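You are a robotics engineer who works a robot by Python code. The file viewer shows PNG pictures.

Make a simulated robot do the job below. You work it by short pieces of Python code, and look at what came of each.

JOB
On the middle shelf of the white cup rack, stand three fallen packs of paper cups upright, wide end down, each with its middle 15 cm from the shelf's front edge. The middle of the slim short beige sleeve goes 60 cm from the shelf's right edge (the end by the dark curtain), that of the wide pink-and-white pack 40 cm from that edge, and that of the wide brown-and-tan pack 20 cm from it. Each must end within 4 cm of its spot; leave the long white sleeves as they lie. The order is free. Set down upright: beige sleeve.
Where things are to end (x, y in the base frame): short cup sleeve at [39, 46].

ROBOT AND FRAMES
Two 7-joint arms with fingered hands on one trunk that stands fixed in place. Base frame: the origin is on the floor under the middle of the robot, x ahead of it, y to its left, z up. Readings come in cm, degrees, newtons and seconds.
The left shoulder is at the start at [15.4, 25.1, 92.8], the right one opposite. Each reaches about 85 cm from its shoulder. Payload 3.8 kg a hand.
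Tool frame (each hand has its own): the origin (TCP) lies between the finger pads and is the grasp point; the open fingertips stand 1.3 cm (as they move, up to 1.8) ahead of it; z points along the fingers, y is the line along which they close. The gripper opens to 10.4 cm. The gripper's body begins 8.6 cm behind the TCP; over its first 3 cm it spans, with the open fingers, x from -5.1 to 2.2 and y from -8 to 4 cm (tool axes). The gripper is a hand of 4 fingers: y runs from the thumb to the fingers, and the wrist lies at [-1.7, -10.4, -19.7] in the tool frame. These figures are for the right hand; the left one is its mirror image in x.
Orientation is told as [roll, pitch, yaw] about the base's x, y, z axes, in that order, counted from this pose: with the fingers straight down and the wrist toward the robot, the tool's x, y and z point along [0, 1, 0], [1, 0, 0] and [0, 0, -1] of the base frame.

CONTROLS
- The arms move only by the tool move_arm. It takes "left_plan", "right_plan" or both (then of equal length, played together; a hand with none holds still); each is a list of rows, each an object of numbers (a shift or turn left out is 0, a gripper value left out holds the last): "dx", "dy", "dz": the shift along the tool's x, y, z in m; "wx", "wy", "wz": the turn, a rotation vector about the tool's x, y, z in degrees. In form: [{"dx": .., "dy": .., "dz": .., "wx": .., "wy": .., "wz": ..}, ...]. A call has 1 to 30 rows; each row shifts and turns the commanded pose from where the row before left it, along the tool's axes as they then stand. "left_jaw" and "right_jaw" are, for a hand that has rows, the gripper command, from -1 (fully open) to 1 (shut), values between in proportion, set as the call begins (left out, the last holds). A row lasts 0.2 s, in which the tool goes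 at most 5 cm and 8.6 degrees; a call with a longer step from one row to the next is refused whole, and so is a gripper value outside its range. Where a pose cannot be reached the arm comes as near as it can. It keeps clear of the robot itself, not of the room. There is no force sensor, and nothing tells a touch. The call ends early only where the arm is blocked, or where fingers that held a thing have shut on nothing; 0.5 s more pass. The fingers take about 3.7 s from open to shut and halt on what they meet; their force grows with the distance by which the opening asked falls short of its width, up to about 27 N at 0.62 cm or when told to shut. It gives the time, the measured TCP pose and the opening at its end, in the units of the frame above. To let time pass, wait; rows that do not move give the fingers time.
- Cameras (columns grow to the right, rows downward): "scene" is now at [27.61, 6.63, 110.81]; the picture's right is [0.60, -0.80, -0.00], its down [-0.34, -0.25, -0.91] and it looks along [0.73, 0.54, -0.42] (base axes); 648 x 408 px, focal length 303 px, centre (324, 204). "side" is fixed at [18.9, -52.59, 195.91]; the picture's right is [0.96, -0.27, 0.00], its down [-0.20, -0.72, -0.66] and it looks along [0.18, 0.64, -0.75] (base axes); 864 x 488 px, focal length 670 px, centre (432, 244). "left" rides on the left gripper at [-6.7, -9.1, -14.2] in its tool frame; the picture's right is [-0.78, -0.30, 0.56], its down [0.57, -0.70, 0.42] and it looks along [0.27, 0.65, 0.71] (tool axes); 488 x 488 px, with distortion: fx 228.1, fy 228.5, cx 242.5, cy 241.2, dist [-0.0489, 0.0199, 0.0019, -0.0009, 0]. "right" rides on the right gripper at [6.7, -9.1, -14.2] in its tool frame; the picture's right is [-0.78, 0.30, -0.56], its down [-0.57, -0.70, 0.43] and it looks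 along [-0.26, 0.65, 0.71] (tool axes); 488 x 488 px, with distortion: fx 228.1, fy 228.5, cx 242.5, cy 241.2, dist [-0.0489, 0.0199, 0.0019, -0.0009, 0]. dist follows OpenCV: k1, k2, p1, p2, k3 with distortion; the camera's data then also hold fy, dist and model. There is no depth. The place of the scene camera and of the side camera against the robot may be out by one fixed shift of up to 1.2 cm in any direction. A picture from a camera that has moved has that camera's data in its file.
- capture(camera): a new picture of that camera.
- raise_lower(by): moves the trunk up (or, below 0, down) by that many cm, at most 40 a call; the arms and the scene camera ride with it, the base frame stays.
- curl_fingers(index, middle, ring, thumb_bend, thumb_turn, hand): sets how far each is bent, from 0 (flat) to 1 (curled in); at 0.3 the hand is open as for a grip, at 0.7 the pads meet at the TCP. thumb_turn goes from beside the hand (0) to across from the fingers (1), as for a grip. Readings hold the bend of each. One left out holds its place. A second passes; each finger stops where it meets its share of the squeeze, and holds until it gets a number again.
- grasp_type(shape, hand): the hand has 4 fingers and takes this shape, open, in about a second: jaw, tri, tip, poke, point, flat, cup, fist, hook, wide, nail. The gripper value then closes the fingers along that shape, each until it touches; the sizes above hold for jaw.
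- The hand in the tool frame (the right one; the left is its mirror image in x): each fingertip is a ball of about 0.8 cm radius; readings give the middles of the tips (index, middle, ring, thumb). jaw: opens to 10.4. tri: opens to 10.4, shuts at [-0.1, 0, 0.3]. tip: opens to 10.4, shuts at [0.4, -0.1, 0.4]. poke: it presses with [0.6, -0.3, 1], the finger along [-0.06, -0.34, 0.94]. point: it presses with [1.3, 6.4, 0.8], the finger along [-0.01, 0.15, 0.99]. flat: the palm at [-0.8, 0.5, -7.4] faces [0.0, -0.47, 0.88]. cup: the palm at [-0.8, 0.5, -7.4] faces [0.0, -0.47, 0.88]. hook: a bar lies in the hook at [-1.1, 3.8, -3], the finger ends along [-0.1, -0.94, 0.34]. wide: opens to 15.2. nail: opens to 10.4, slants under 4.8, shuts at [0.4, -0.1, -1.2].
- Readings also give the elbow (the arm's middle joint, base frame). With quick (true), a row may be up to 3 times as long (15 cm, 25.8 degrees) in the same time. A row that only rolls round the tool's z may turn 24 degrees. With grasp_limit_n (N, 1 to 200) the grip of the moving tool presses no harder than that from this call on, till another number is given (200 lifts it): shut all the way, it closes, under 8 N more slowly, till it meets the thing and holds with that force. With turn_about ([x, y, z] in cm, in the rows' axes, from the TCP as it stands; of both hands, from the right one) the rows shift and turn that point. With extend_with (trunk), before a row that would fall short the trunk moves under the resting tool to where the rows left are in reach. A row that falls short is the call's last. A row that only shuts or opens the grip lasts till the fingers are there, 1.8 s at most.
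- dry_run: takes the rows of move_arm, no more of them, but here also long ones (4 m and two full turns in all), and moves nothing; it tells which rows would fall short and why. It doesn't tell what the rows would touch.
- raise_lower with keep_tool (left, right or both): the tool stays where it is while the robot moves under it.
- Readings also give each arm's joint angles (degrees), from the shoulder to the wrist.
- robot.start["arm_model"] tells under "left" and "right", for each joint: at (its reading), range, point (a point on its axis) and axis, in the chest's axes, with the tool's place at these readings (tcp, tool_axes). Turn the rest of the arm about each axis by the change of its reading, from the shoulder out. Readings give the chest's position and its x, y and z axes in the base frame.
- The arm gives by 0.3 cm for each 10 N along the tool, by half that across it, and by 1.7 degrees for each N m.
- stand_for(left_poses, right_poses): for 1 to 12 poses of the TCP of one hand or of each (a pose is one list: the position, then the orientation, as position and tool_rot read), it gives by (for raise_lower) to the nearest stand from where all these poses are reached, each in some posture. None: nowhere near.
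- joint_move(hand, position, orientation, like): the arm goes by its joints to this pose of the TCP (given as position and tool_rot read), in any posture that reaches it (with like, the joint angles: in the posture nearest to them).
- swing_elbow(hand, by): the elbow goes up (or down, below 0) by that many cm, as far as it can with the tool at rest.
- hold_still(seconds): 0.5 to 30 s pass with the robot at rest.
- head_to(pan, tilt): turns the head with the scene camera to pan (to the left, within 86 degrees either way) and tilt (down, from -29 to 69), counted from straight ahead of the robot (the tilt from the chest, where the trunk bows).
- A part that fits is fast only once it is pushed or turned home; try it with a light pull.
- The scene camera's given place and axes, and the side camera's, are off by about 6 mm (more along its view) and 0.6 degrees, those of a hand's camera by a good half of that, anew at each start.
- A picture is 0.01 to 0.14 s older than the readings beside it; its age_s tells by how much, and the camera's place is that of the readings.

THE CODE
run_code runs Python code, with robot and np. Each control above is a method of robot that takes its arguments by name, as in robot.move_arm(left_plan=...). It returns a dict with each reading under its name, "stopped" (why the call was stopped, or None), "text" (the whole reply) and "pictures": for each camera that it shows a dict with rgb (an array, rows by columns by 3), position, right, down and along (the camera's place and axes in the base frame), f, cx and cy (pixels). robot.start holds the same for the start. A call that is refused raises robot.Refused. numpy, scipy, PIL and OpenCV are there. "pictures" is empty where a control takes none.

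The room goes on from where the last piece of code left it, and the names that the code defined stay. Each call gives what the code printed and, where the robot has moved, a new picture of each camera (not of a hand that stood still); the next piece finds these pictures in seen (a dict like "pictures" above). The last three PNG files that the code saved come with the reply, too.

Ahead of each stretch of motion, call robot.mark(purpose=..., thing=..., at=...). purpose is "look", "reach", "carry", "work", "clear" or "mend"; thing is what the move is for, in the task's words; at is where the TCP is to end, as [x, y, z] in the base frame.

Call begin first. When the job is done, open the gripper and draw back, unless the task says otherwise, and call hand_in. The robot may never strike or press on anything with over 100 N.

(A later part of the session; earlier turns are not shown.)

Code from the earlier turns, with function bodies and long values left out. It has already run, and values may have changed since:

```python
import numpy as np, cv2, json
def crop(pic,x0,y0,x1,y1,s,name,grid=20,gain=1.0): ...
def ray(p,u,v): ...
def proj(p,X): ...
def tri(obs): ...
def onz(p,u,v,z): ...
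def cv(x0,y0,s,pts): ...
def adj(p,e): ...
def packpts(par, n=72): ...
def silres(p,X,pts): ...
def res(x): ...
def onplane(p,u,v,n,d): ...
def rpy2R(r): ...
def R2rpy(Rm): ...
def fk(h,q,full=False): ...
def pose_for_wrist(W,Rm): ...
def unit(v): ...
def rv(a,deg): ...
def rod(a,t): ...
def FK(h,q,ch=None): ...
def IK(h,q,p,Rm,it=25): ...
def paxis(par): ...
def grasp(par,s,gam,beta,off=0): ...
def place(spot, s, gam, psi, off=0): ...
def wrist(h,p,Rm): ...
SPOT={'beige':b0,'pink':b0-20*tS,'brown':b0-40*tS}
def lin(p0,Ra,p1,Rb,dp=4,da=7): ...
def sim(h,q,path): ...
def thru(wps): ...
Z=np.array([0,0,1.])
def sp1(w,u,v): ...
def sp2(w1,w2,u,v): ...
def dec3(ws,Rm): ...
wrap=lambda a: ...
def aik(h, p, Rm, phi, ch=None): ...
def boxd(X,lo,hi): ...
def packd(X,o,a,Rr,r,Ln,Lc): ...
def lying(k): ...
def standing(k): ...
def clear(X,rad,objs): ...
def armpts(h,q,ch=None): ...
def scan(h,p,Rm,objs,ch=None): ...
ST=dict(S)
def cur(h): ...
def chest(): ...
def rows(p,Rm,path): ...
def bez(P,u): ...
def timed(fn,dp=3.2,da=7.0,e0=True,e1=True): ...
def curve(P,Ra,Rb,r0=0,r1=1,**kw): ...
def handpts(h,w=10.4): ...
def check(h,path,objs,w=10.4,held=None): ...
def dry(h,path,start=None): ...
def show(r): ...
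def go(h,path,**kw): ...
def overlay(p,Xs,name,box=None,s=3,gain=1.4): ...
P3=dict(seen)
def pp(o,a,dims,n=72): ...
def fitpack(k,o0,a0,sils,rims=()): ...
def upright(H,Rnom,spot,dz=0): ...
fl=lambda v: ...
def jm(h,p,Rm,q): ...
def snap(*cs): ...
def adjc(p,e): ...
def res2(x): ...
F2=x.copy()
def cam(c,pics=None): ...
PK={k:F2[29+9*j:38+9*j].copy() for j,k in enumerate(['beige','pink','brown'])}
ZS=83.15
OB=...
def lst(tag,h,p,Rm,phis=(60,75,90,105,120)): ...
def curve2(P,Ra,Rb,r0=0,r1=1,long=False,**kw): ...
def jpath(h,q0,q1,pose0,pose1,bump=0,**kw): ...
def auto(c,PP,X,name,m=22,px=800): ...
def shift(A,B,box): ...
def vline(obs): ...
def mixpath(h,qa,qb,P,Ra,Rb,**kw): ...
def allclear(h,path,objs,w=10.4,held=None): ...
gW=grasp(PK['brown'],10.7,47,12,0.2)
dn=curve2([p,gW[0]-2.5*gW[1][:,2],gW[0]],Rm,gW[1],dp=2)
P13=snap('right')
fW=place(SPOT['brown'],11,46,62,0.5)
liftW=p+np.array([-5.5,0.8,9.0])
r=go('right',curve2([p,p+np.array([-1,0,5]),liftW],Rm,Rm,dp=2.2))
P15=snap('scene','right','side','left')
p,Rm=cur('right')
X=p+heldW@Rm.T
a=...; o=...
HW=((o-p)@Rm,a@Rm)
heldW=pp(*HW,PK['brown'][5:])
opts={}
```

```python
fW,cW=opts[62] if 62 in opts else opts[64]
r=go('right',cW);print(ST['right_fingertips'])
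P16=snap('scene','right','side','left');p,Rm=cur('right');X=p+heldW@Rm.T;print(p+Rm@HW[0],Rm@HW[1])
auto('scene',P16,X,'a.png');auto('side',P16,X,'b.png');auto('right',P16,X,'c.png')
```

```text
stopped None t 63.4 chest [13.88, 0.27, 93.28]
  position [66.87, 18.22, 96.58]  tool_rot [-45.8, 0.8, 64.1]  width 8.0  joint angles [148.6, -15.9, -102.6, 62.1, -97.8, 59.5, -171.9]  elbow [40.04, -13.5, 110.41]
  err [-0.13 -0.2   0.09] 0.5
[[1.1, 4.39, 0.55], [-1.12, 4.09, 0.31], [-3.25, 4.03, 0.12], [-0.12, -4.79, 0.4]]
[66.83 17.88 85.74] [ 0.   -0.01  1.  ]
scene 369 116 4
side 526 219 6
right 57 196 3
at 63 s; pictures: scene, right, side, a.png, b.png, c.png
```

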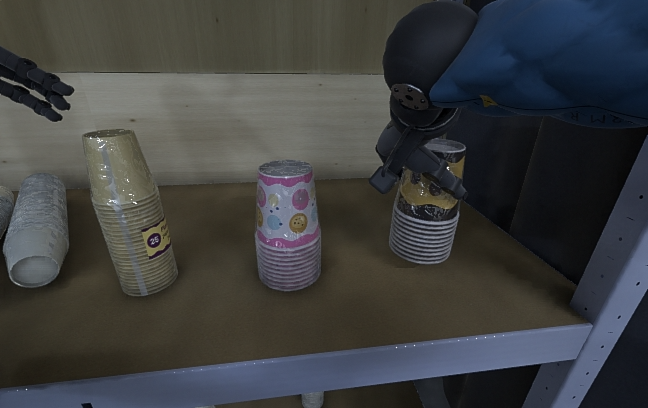

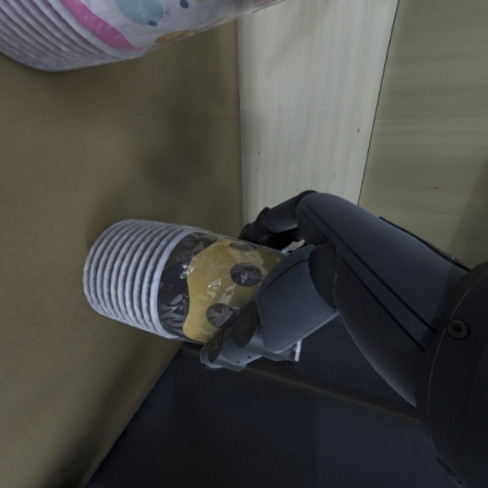

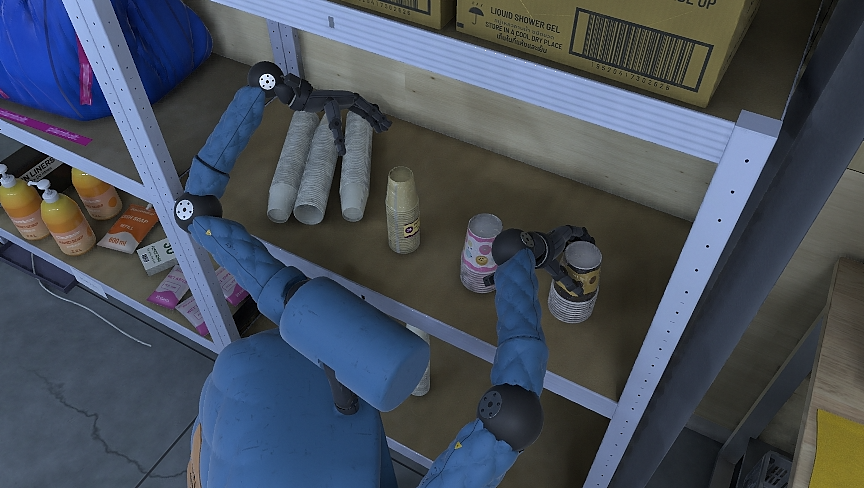

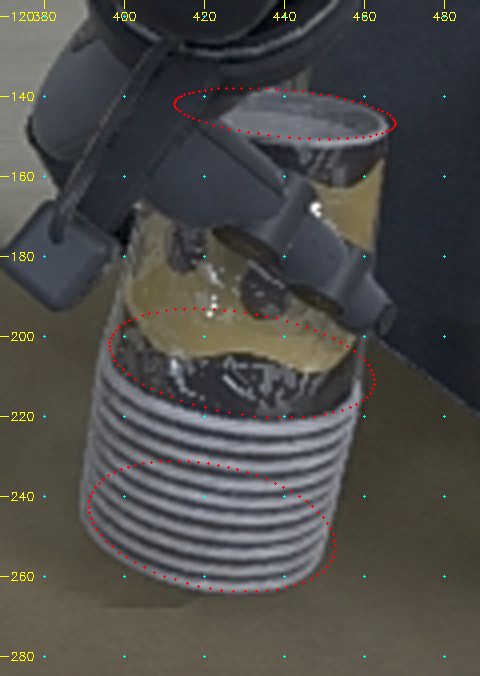

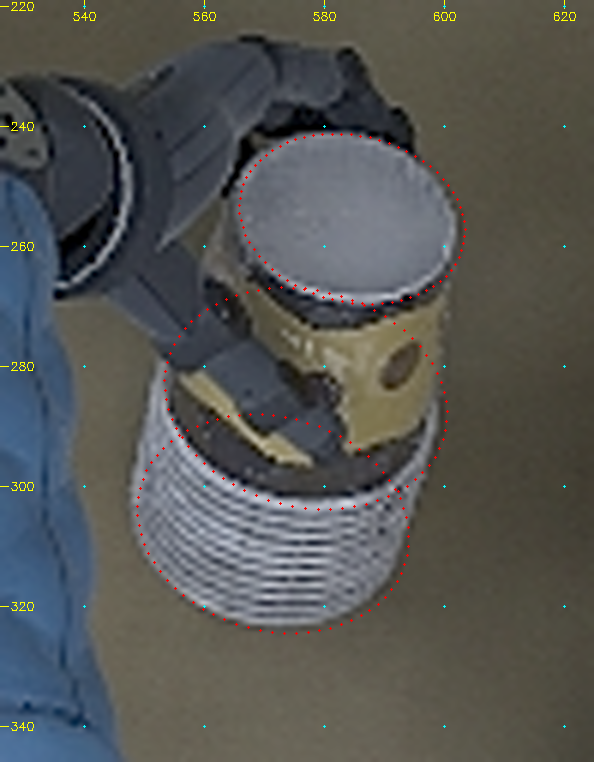

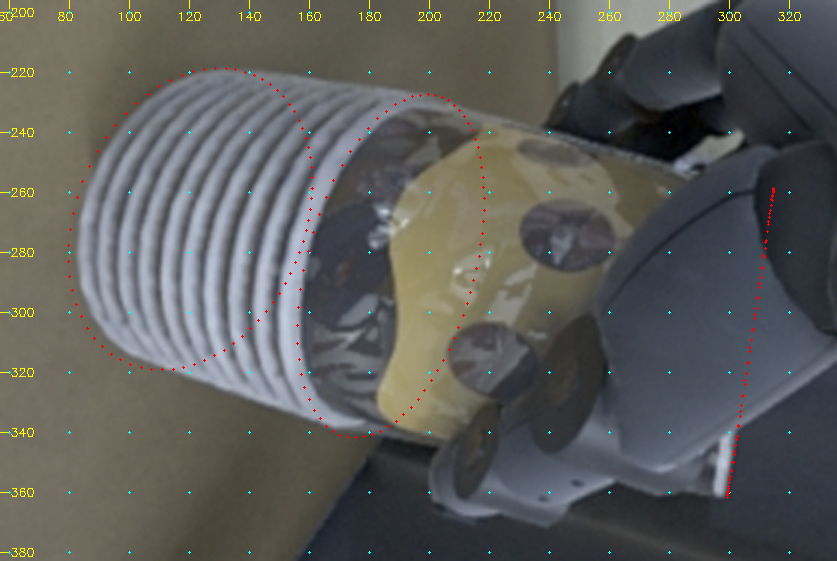

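```python
p,Rm=cur('right')
r=go('right',[(p-d*Z,Rm) for d in (0.6,1.4,2.1,2.55,2.8,2.95)]);print(ST['right_fingertips'])
P17=snap('scene','right');p,Rm=cur('right');print(p+Rm@HW[0],Rm@HW[1]);CH=chest()
print(shift(P16['right'],P17['right'],(185,250,245,320)),shift(P16['right'],P17['right'],(90,240,170,320)))
SPOT['brown']=np.r_[(p+Rm@HW[0])[:2],0];allo={k:standing(k) for k in PK}
endR=np.array([55.5,8.0,104.5]);bkW=curve2([p,p-8*Rm[:,2],p-13*Rm[:,2]+np.array([0,-3,0]),endR],Rm,Rm,dp=2.6)
check('right',bkW,allo);allclear('right',bkW[-1:],allo);print(wrist('right',*bkW[-1]));r=dry('right',bkW)
```

```text
stopped None t 65.1 chest [13.84, 0.27, 93.28]
  position [66.99, 18.4, 93.79]  tool_rot [-45.8, 0.8, 64.0]  width 7.71  joint angles [140.0, -14.6, -95.1, 65.5, -111.0, 65.2, -169.7]  elbow [42.07, -14.05, 107.24]
  err [0.12 0.18 0.16] 0.1
[[1.14, 4.28, 0.4], [-1.06, 4.09, 0.4], [-3.29, 3.8, 0.05], [-0.29, -4.9, 0.29]]
[66.95 18.06 82.95] [ 0.   -0.01  1.  ]
[1.84 2.83] [0.81 3.94]
11 rows: brown 0.5 | brown 1.1 | brown 1.7 | brown 2.2 | brown 2.6 | brown 3.3 | brown 4.0 | brown 4.8 | brown 6.0 | brown 6.9 | brown 7.3
1 hand {'brown': 7.3} 
[ 39.4    4.51 119.6 ]
every row is in reach
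right fingertips at the last pose, as now bent (base frame): [[57.0, 11.9, 103.1], [58.2, 11.0, 104.7], [59.3, 10.3, 106.5], [53.8, 3.3, 104.3]]
at 65 s; pictures: scene, right, side
```

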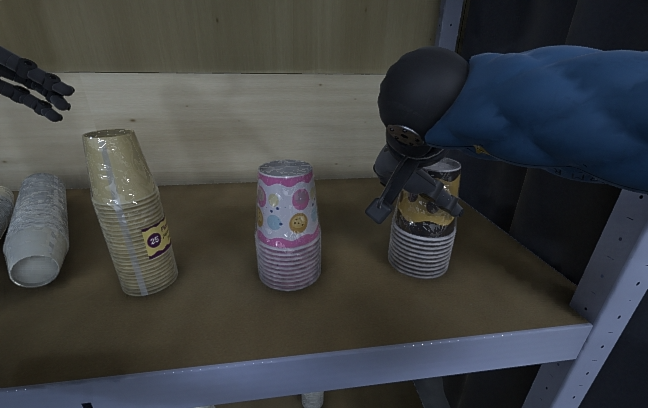

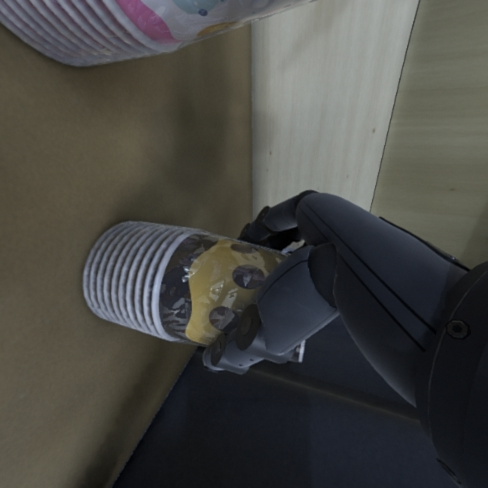

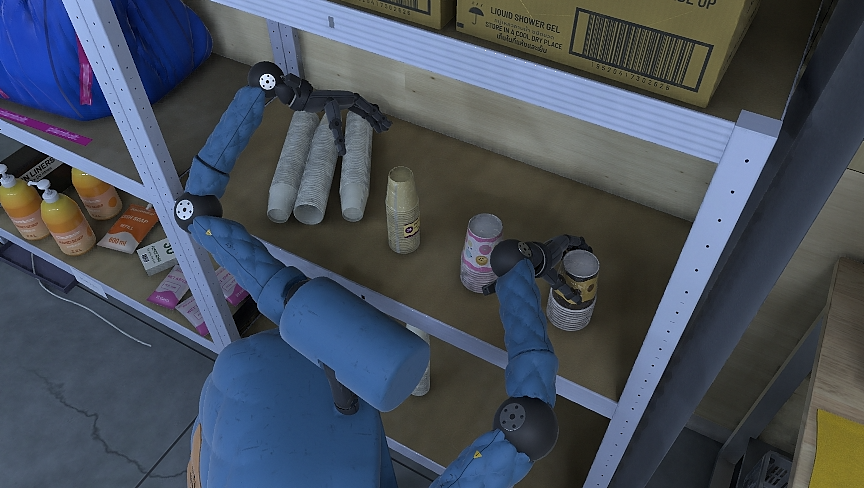

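```python
for z in (112,118):print([onz(cam('side',P16),u,v,z).round(1).tolist() for u,v in((430,345),(335,280),(385,410))])
endR=np.array([58.5,6.5,105.5]);bkW=curve2([p,p-8*Rm[:,2],p-12*Rm[:,2]+np.array([1,-3,0]),endR],Rm,Rm,dp=2.6)
check('right',bkW,allo);d=dry('right',bkW)
robot.mark(purpose='clear',thing='wide brown-and-tan pack',at=fl(endR))
r=robot.move_arm(right_plan=[{}],right_jaw=-1);show(r);print(ST['right_width'],ST['right_fingertips'])
if ST['right_width']>9.3 and 'every row is in reach' in d['text']: r=go('right',bkW)
P18=snap('scene','side','right','left')
Xs=[pp(SPOT[k]+ZS*Z,Z,PK[k][5:]) for k in PK]
overlay(cam('scene',P18),Xs,'a.png',(60,110,490,310),4);overlay(cam('side',P18),Xs,'b.png',(370,150,620,345),6)
```

```text
[[32.4, 0.2, 112.0], [21.1, 16.3, 112.0], [23.6, -8.2, 112.0]]
[[31.4, -3.6, 118.0], [20.9, 11.3, 118.0], [23.3, -11.4, 118.0]]
11 rows: brown 0.5 | brown 1.1 | brown 1.7 | brown 1.9 | brown 2.1 | brown 2.2 | brown 2.8 | brown 3.7 | brown 5.1 | brown 6.1 | brown 6.6
every row is in reach
right fingertips at the last pose, as now bent (base frame): [[60.0, 10.4, 104.1], [61.2, 9.5, 105.7], [62.3, 8.8, 107.5], [56.8, 1.8, 105.3]]
stopped None t 66.8 chest [13.89, 0.27, 93.27]
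9.48 [[1.18, 5.52, 0.41], [-1.09, 5.98, 0.43], [-3.48, 5.89, 0.16], [0.0, -6.03, 0.14]]
stopped None t 69.7 chest [13.86, 0.23, 93.27]
  position [58.55, 6.37, 105.28]  tool_rot [-45.9, 0.7, 64.2]  width 9.49  joint angles [152.5, 7.8, -84.0, 91.9, -100.6, 78.0, -169.3]  elbow [39.49, -26.44, 114.12]
  err [ 0.05 -0.13 -0.22] 0.2
at 72 s; pictures: scene, right, side, a.png, b.png
```

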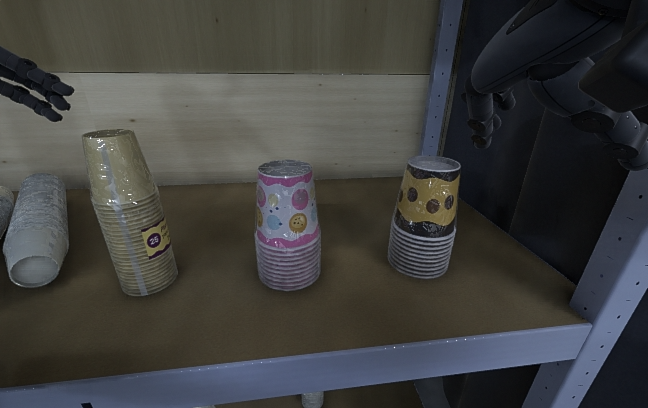

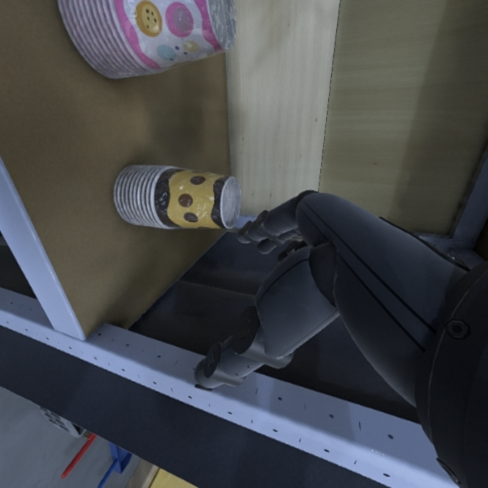

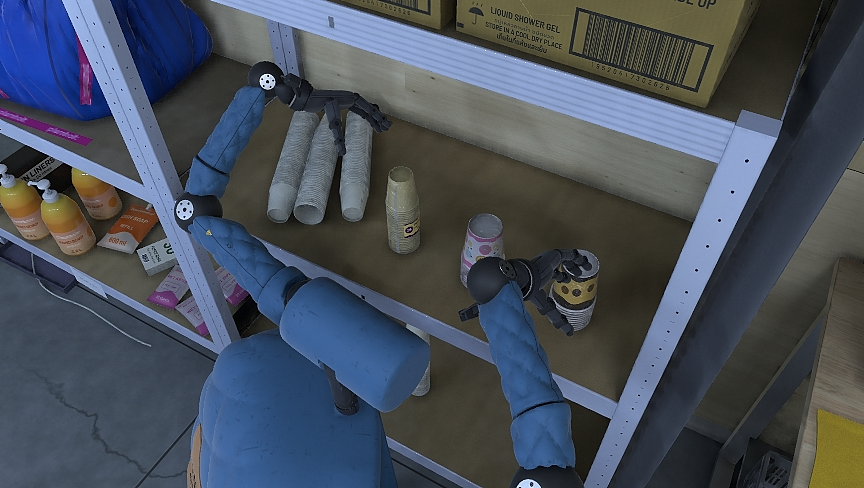

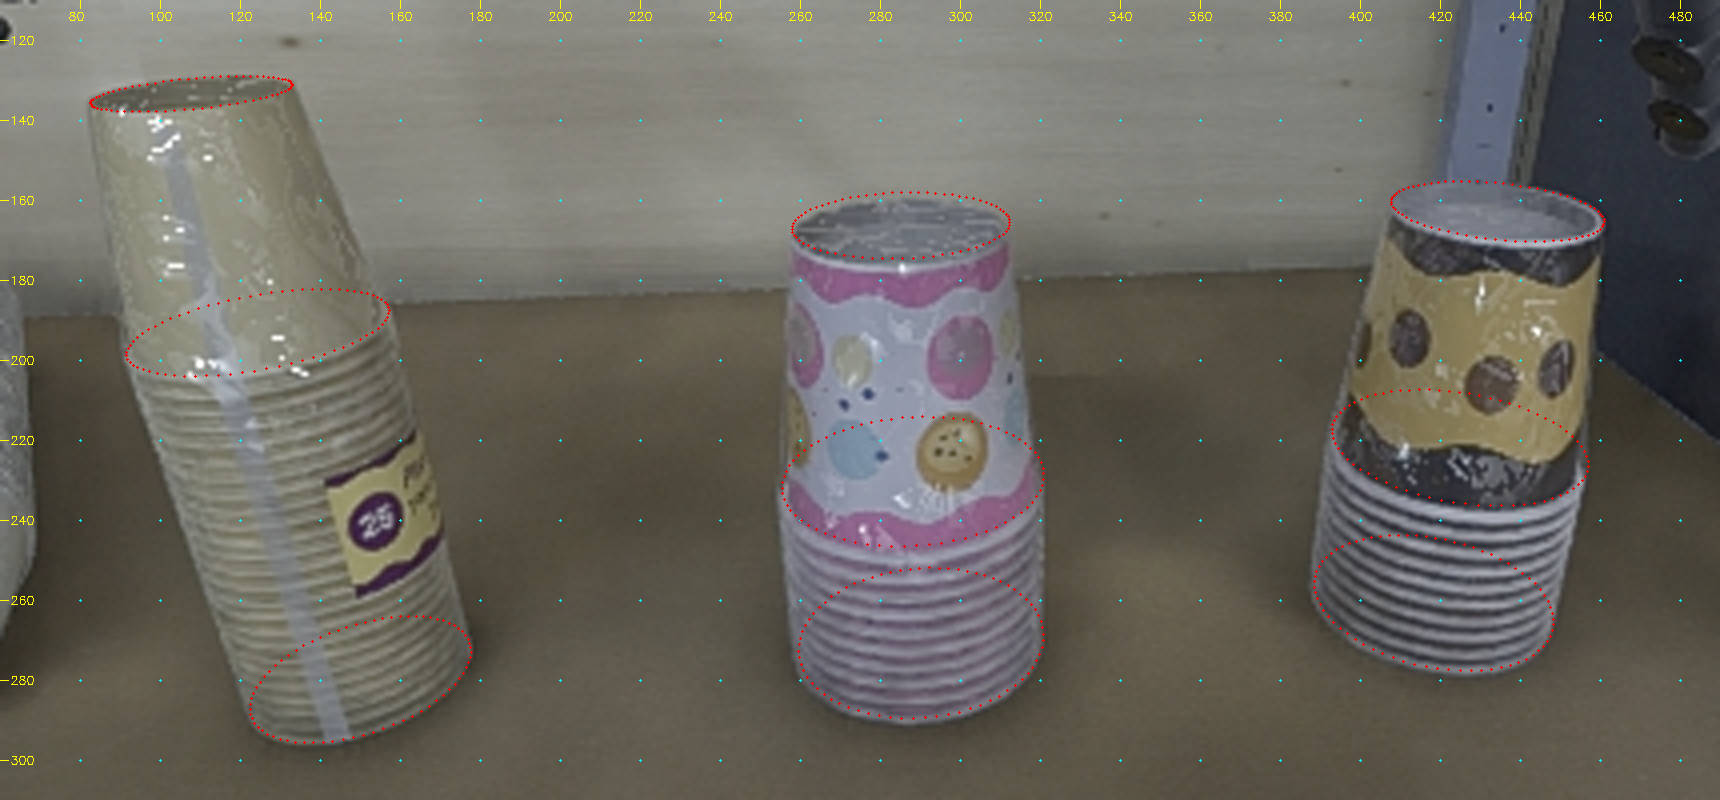

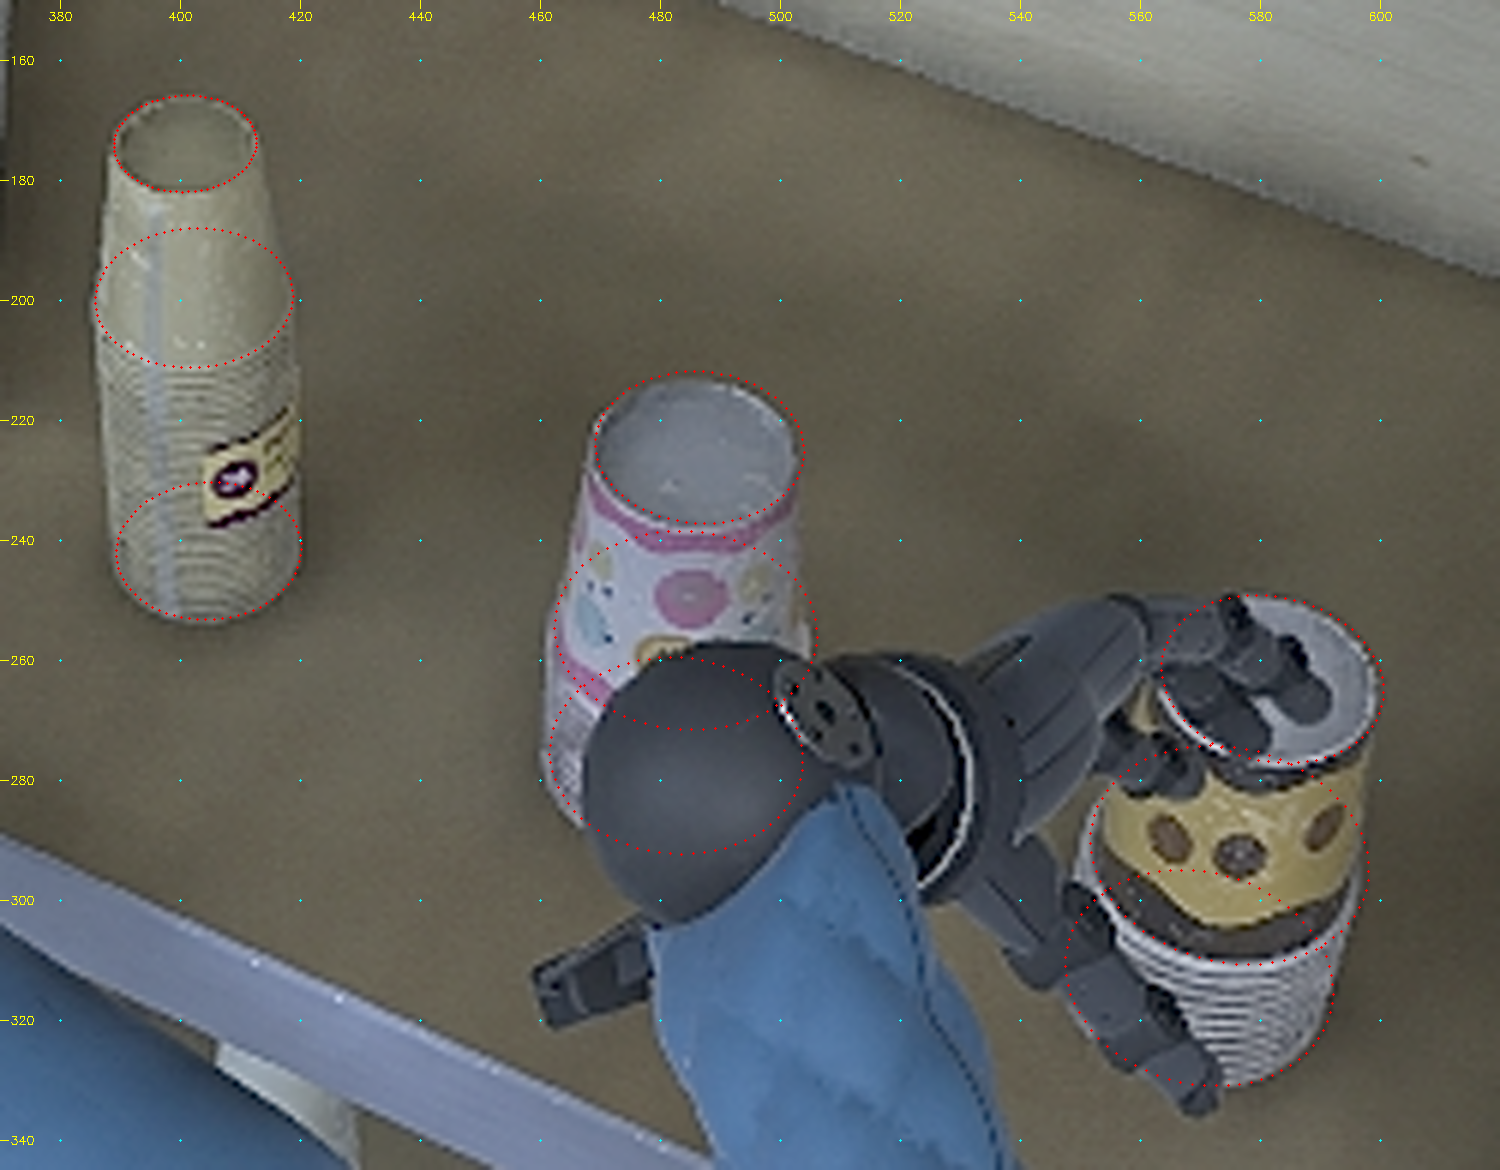

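```python
th=np.radians(F2[25]);n=np.array([np.cos(th),np.sin(th),0]);t=np.array([-np.sin(th),np.cos(th),0])
for k in PK:print(k,SPOT[k][:2],'front %.1f right %.1f'%(SPOT[k]@n-F2[26],SPOT[k]@t-F2[27]))
print('white sleeves shift px',shift(P3['side'],P18['side'],(262,170,372,230)))
for h in('left','right'):allclear(h,[cur(h)],allo)
```

```text
beige [39.06 46.52] front 15.1 right 59.5
pink [52.82 32.3 ] front 14.9 right 39.7
brown [66.95 18.06] front 14.9 right 19.6
white sleeves shift px [ 0.05 -0.11]
1 hand {'beige': 9.1} 
1 hand {'post': 10.5, 'brown': 6.5}
at 72 s; pictures: none, as the robot has not moved
```

Request:
hand_in()

```text
Handed in.
```

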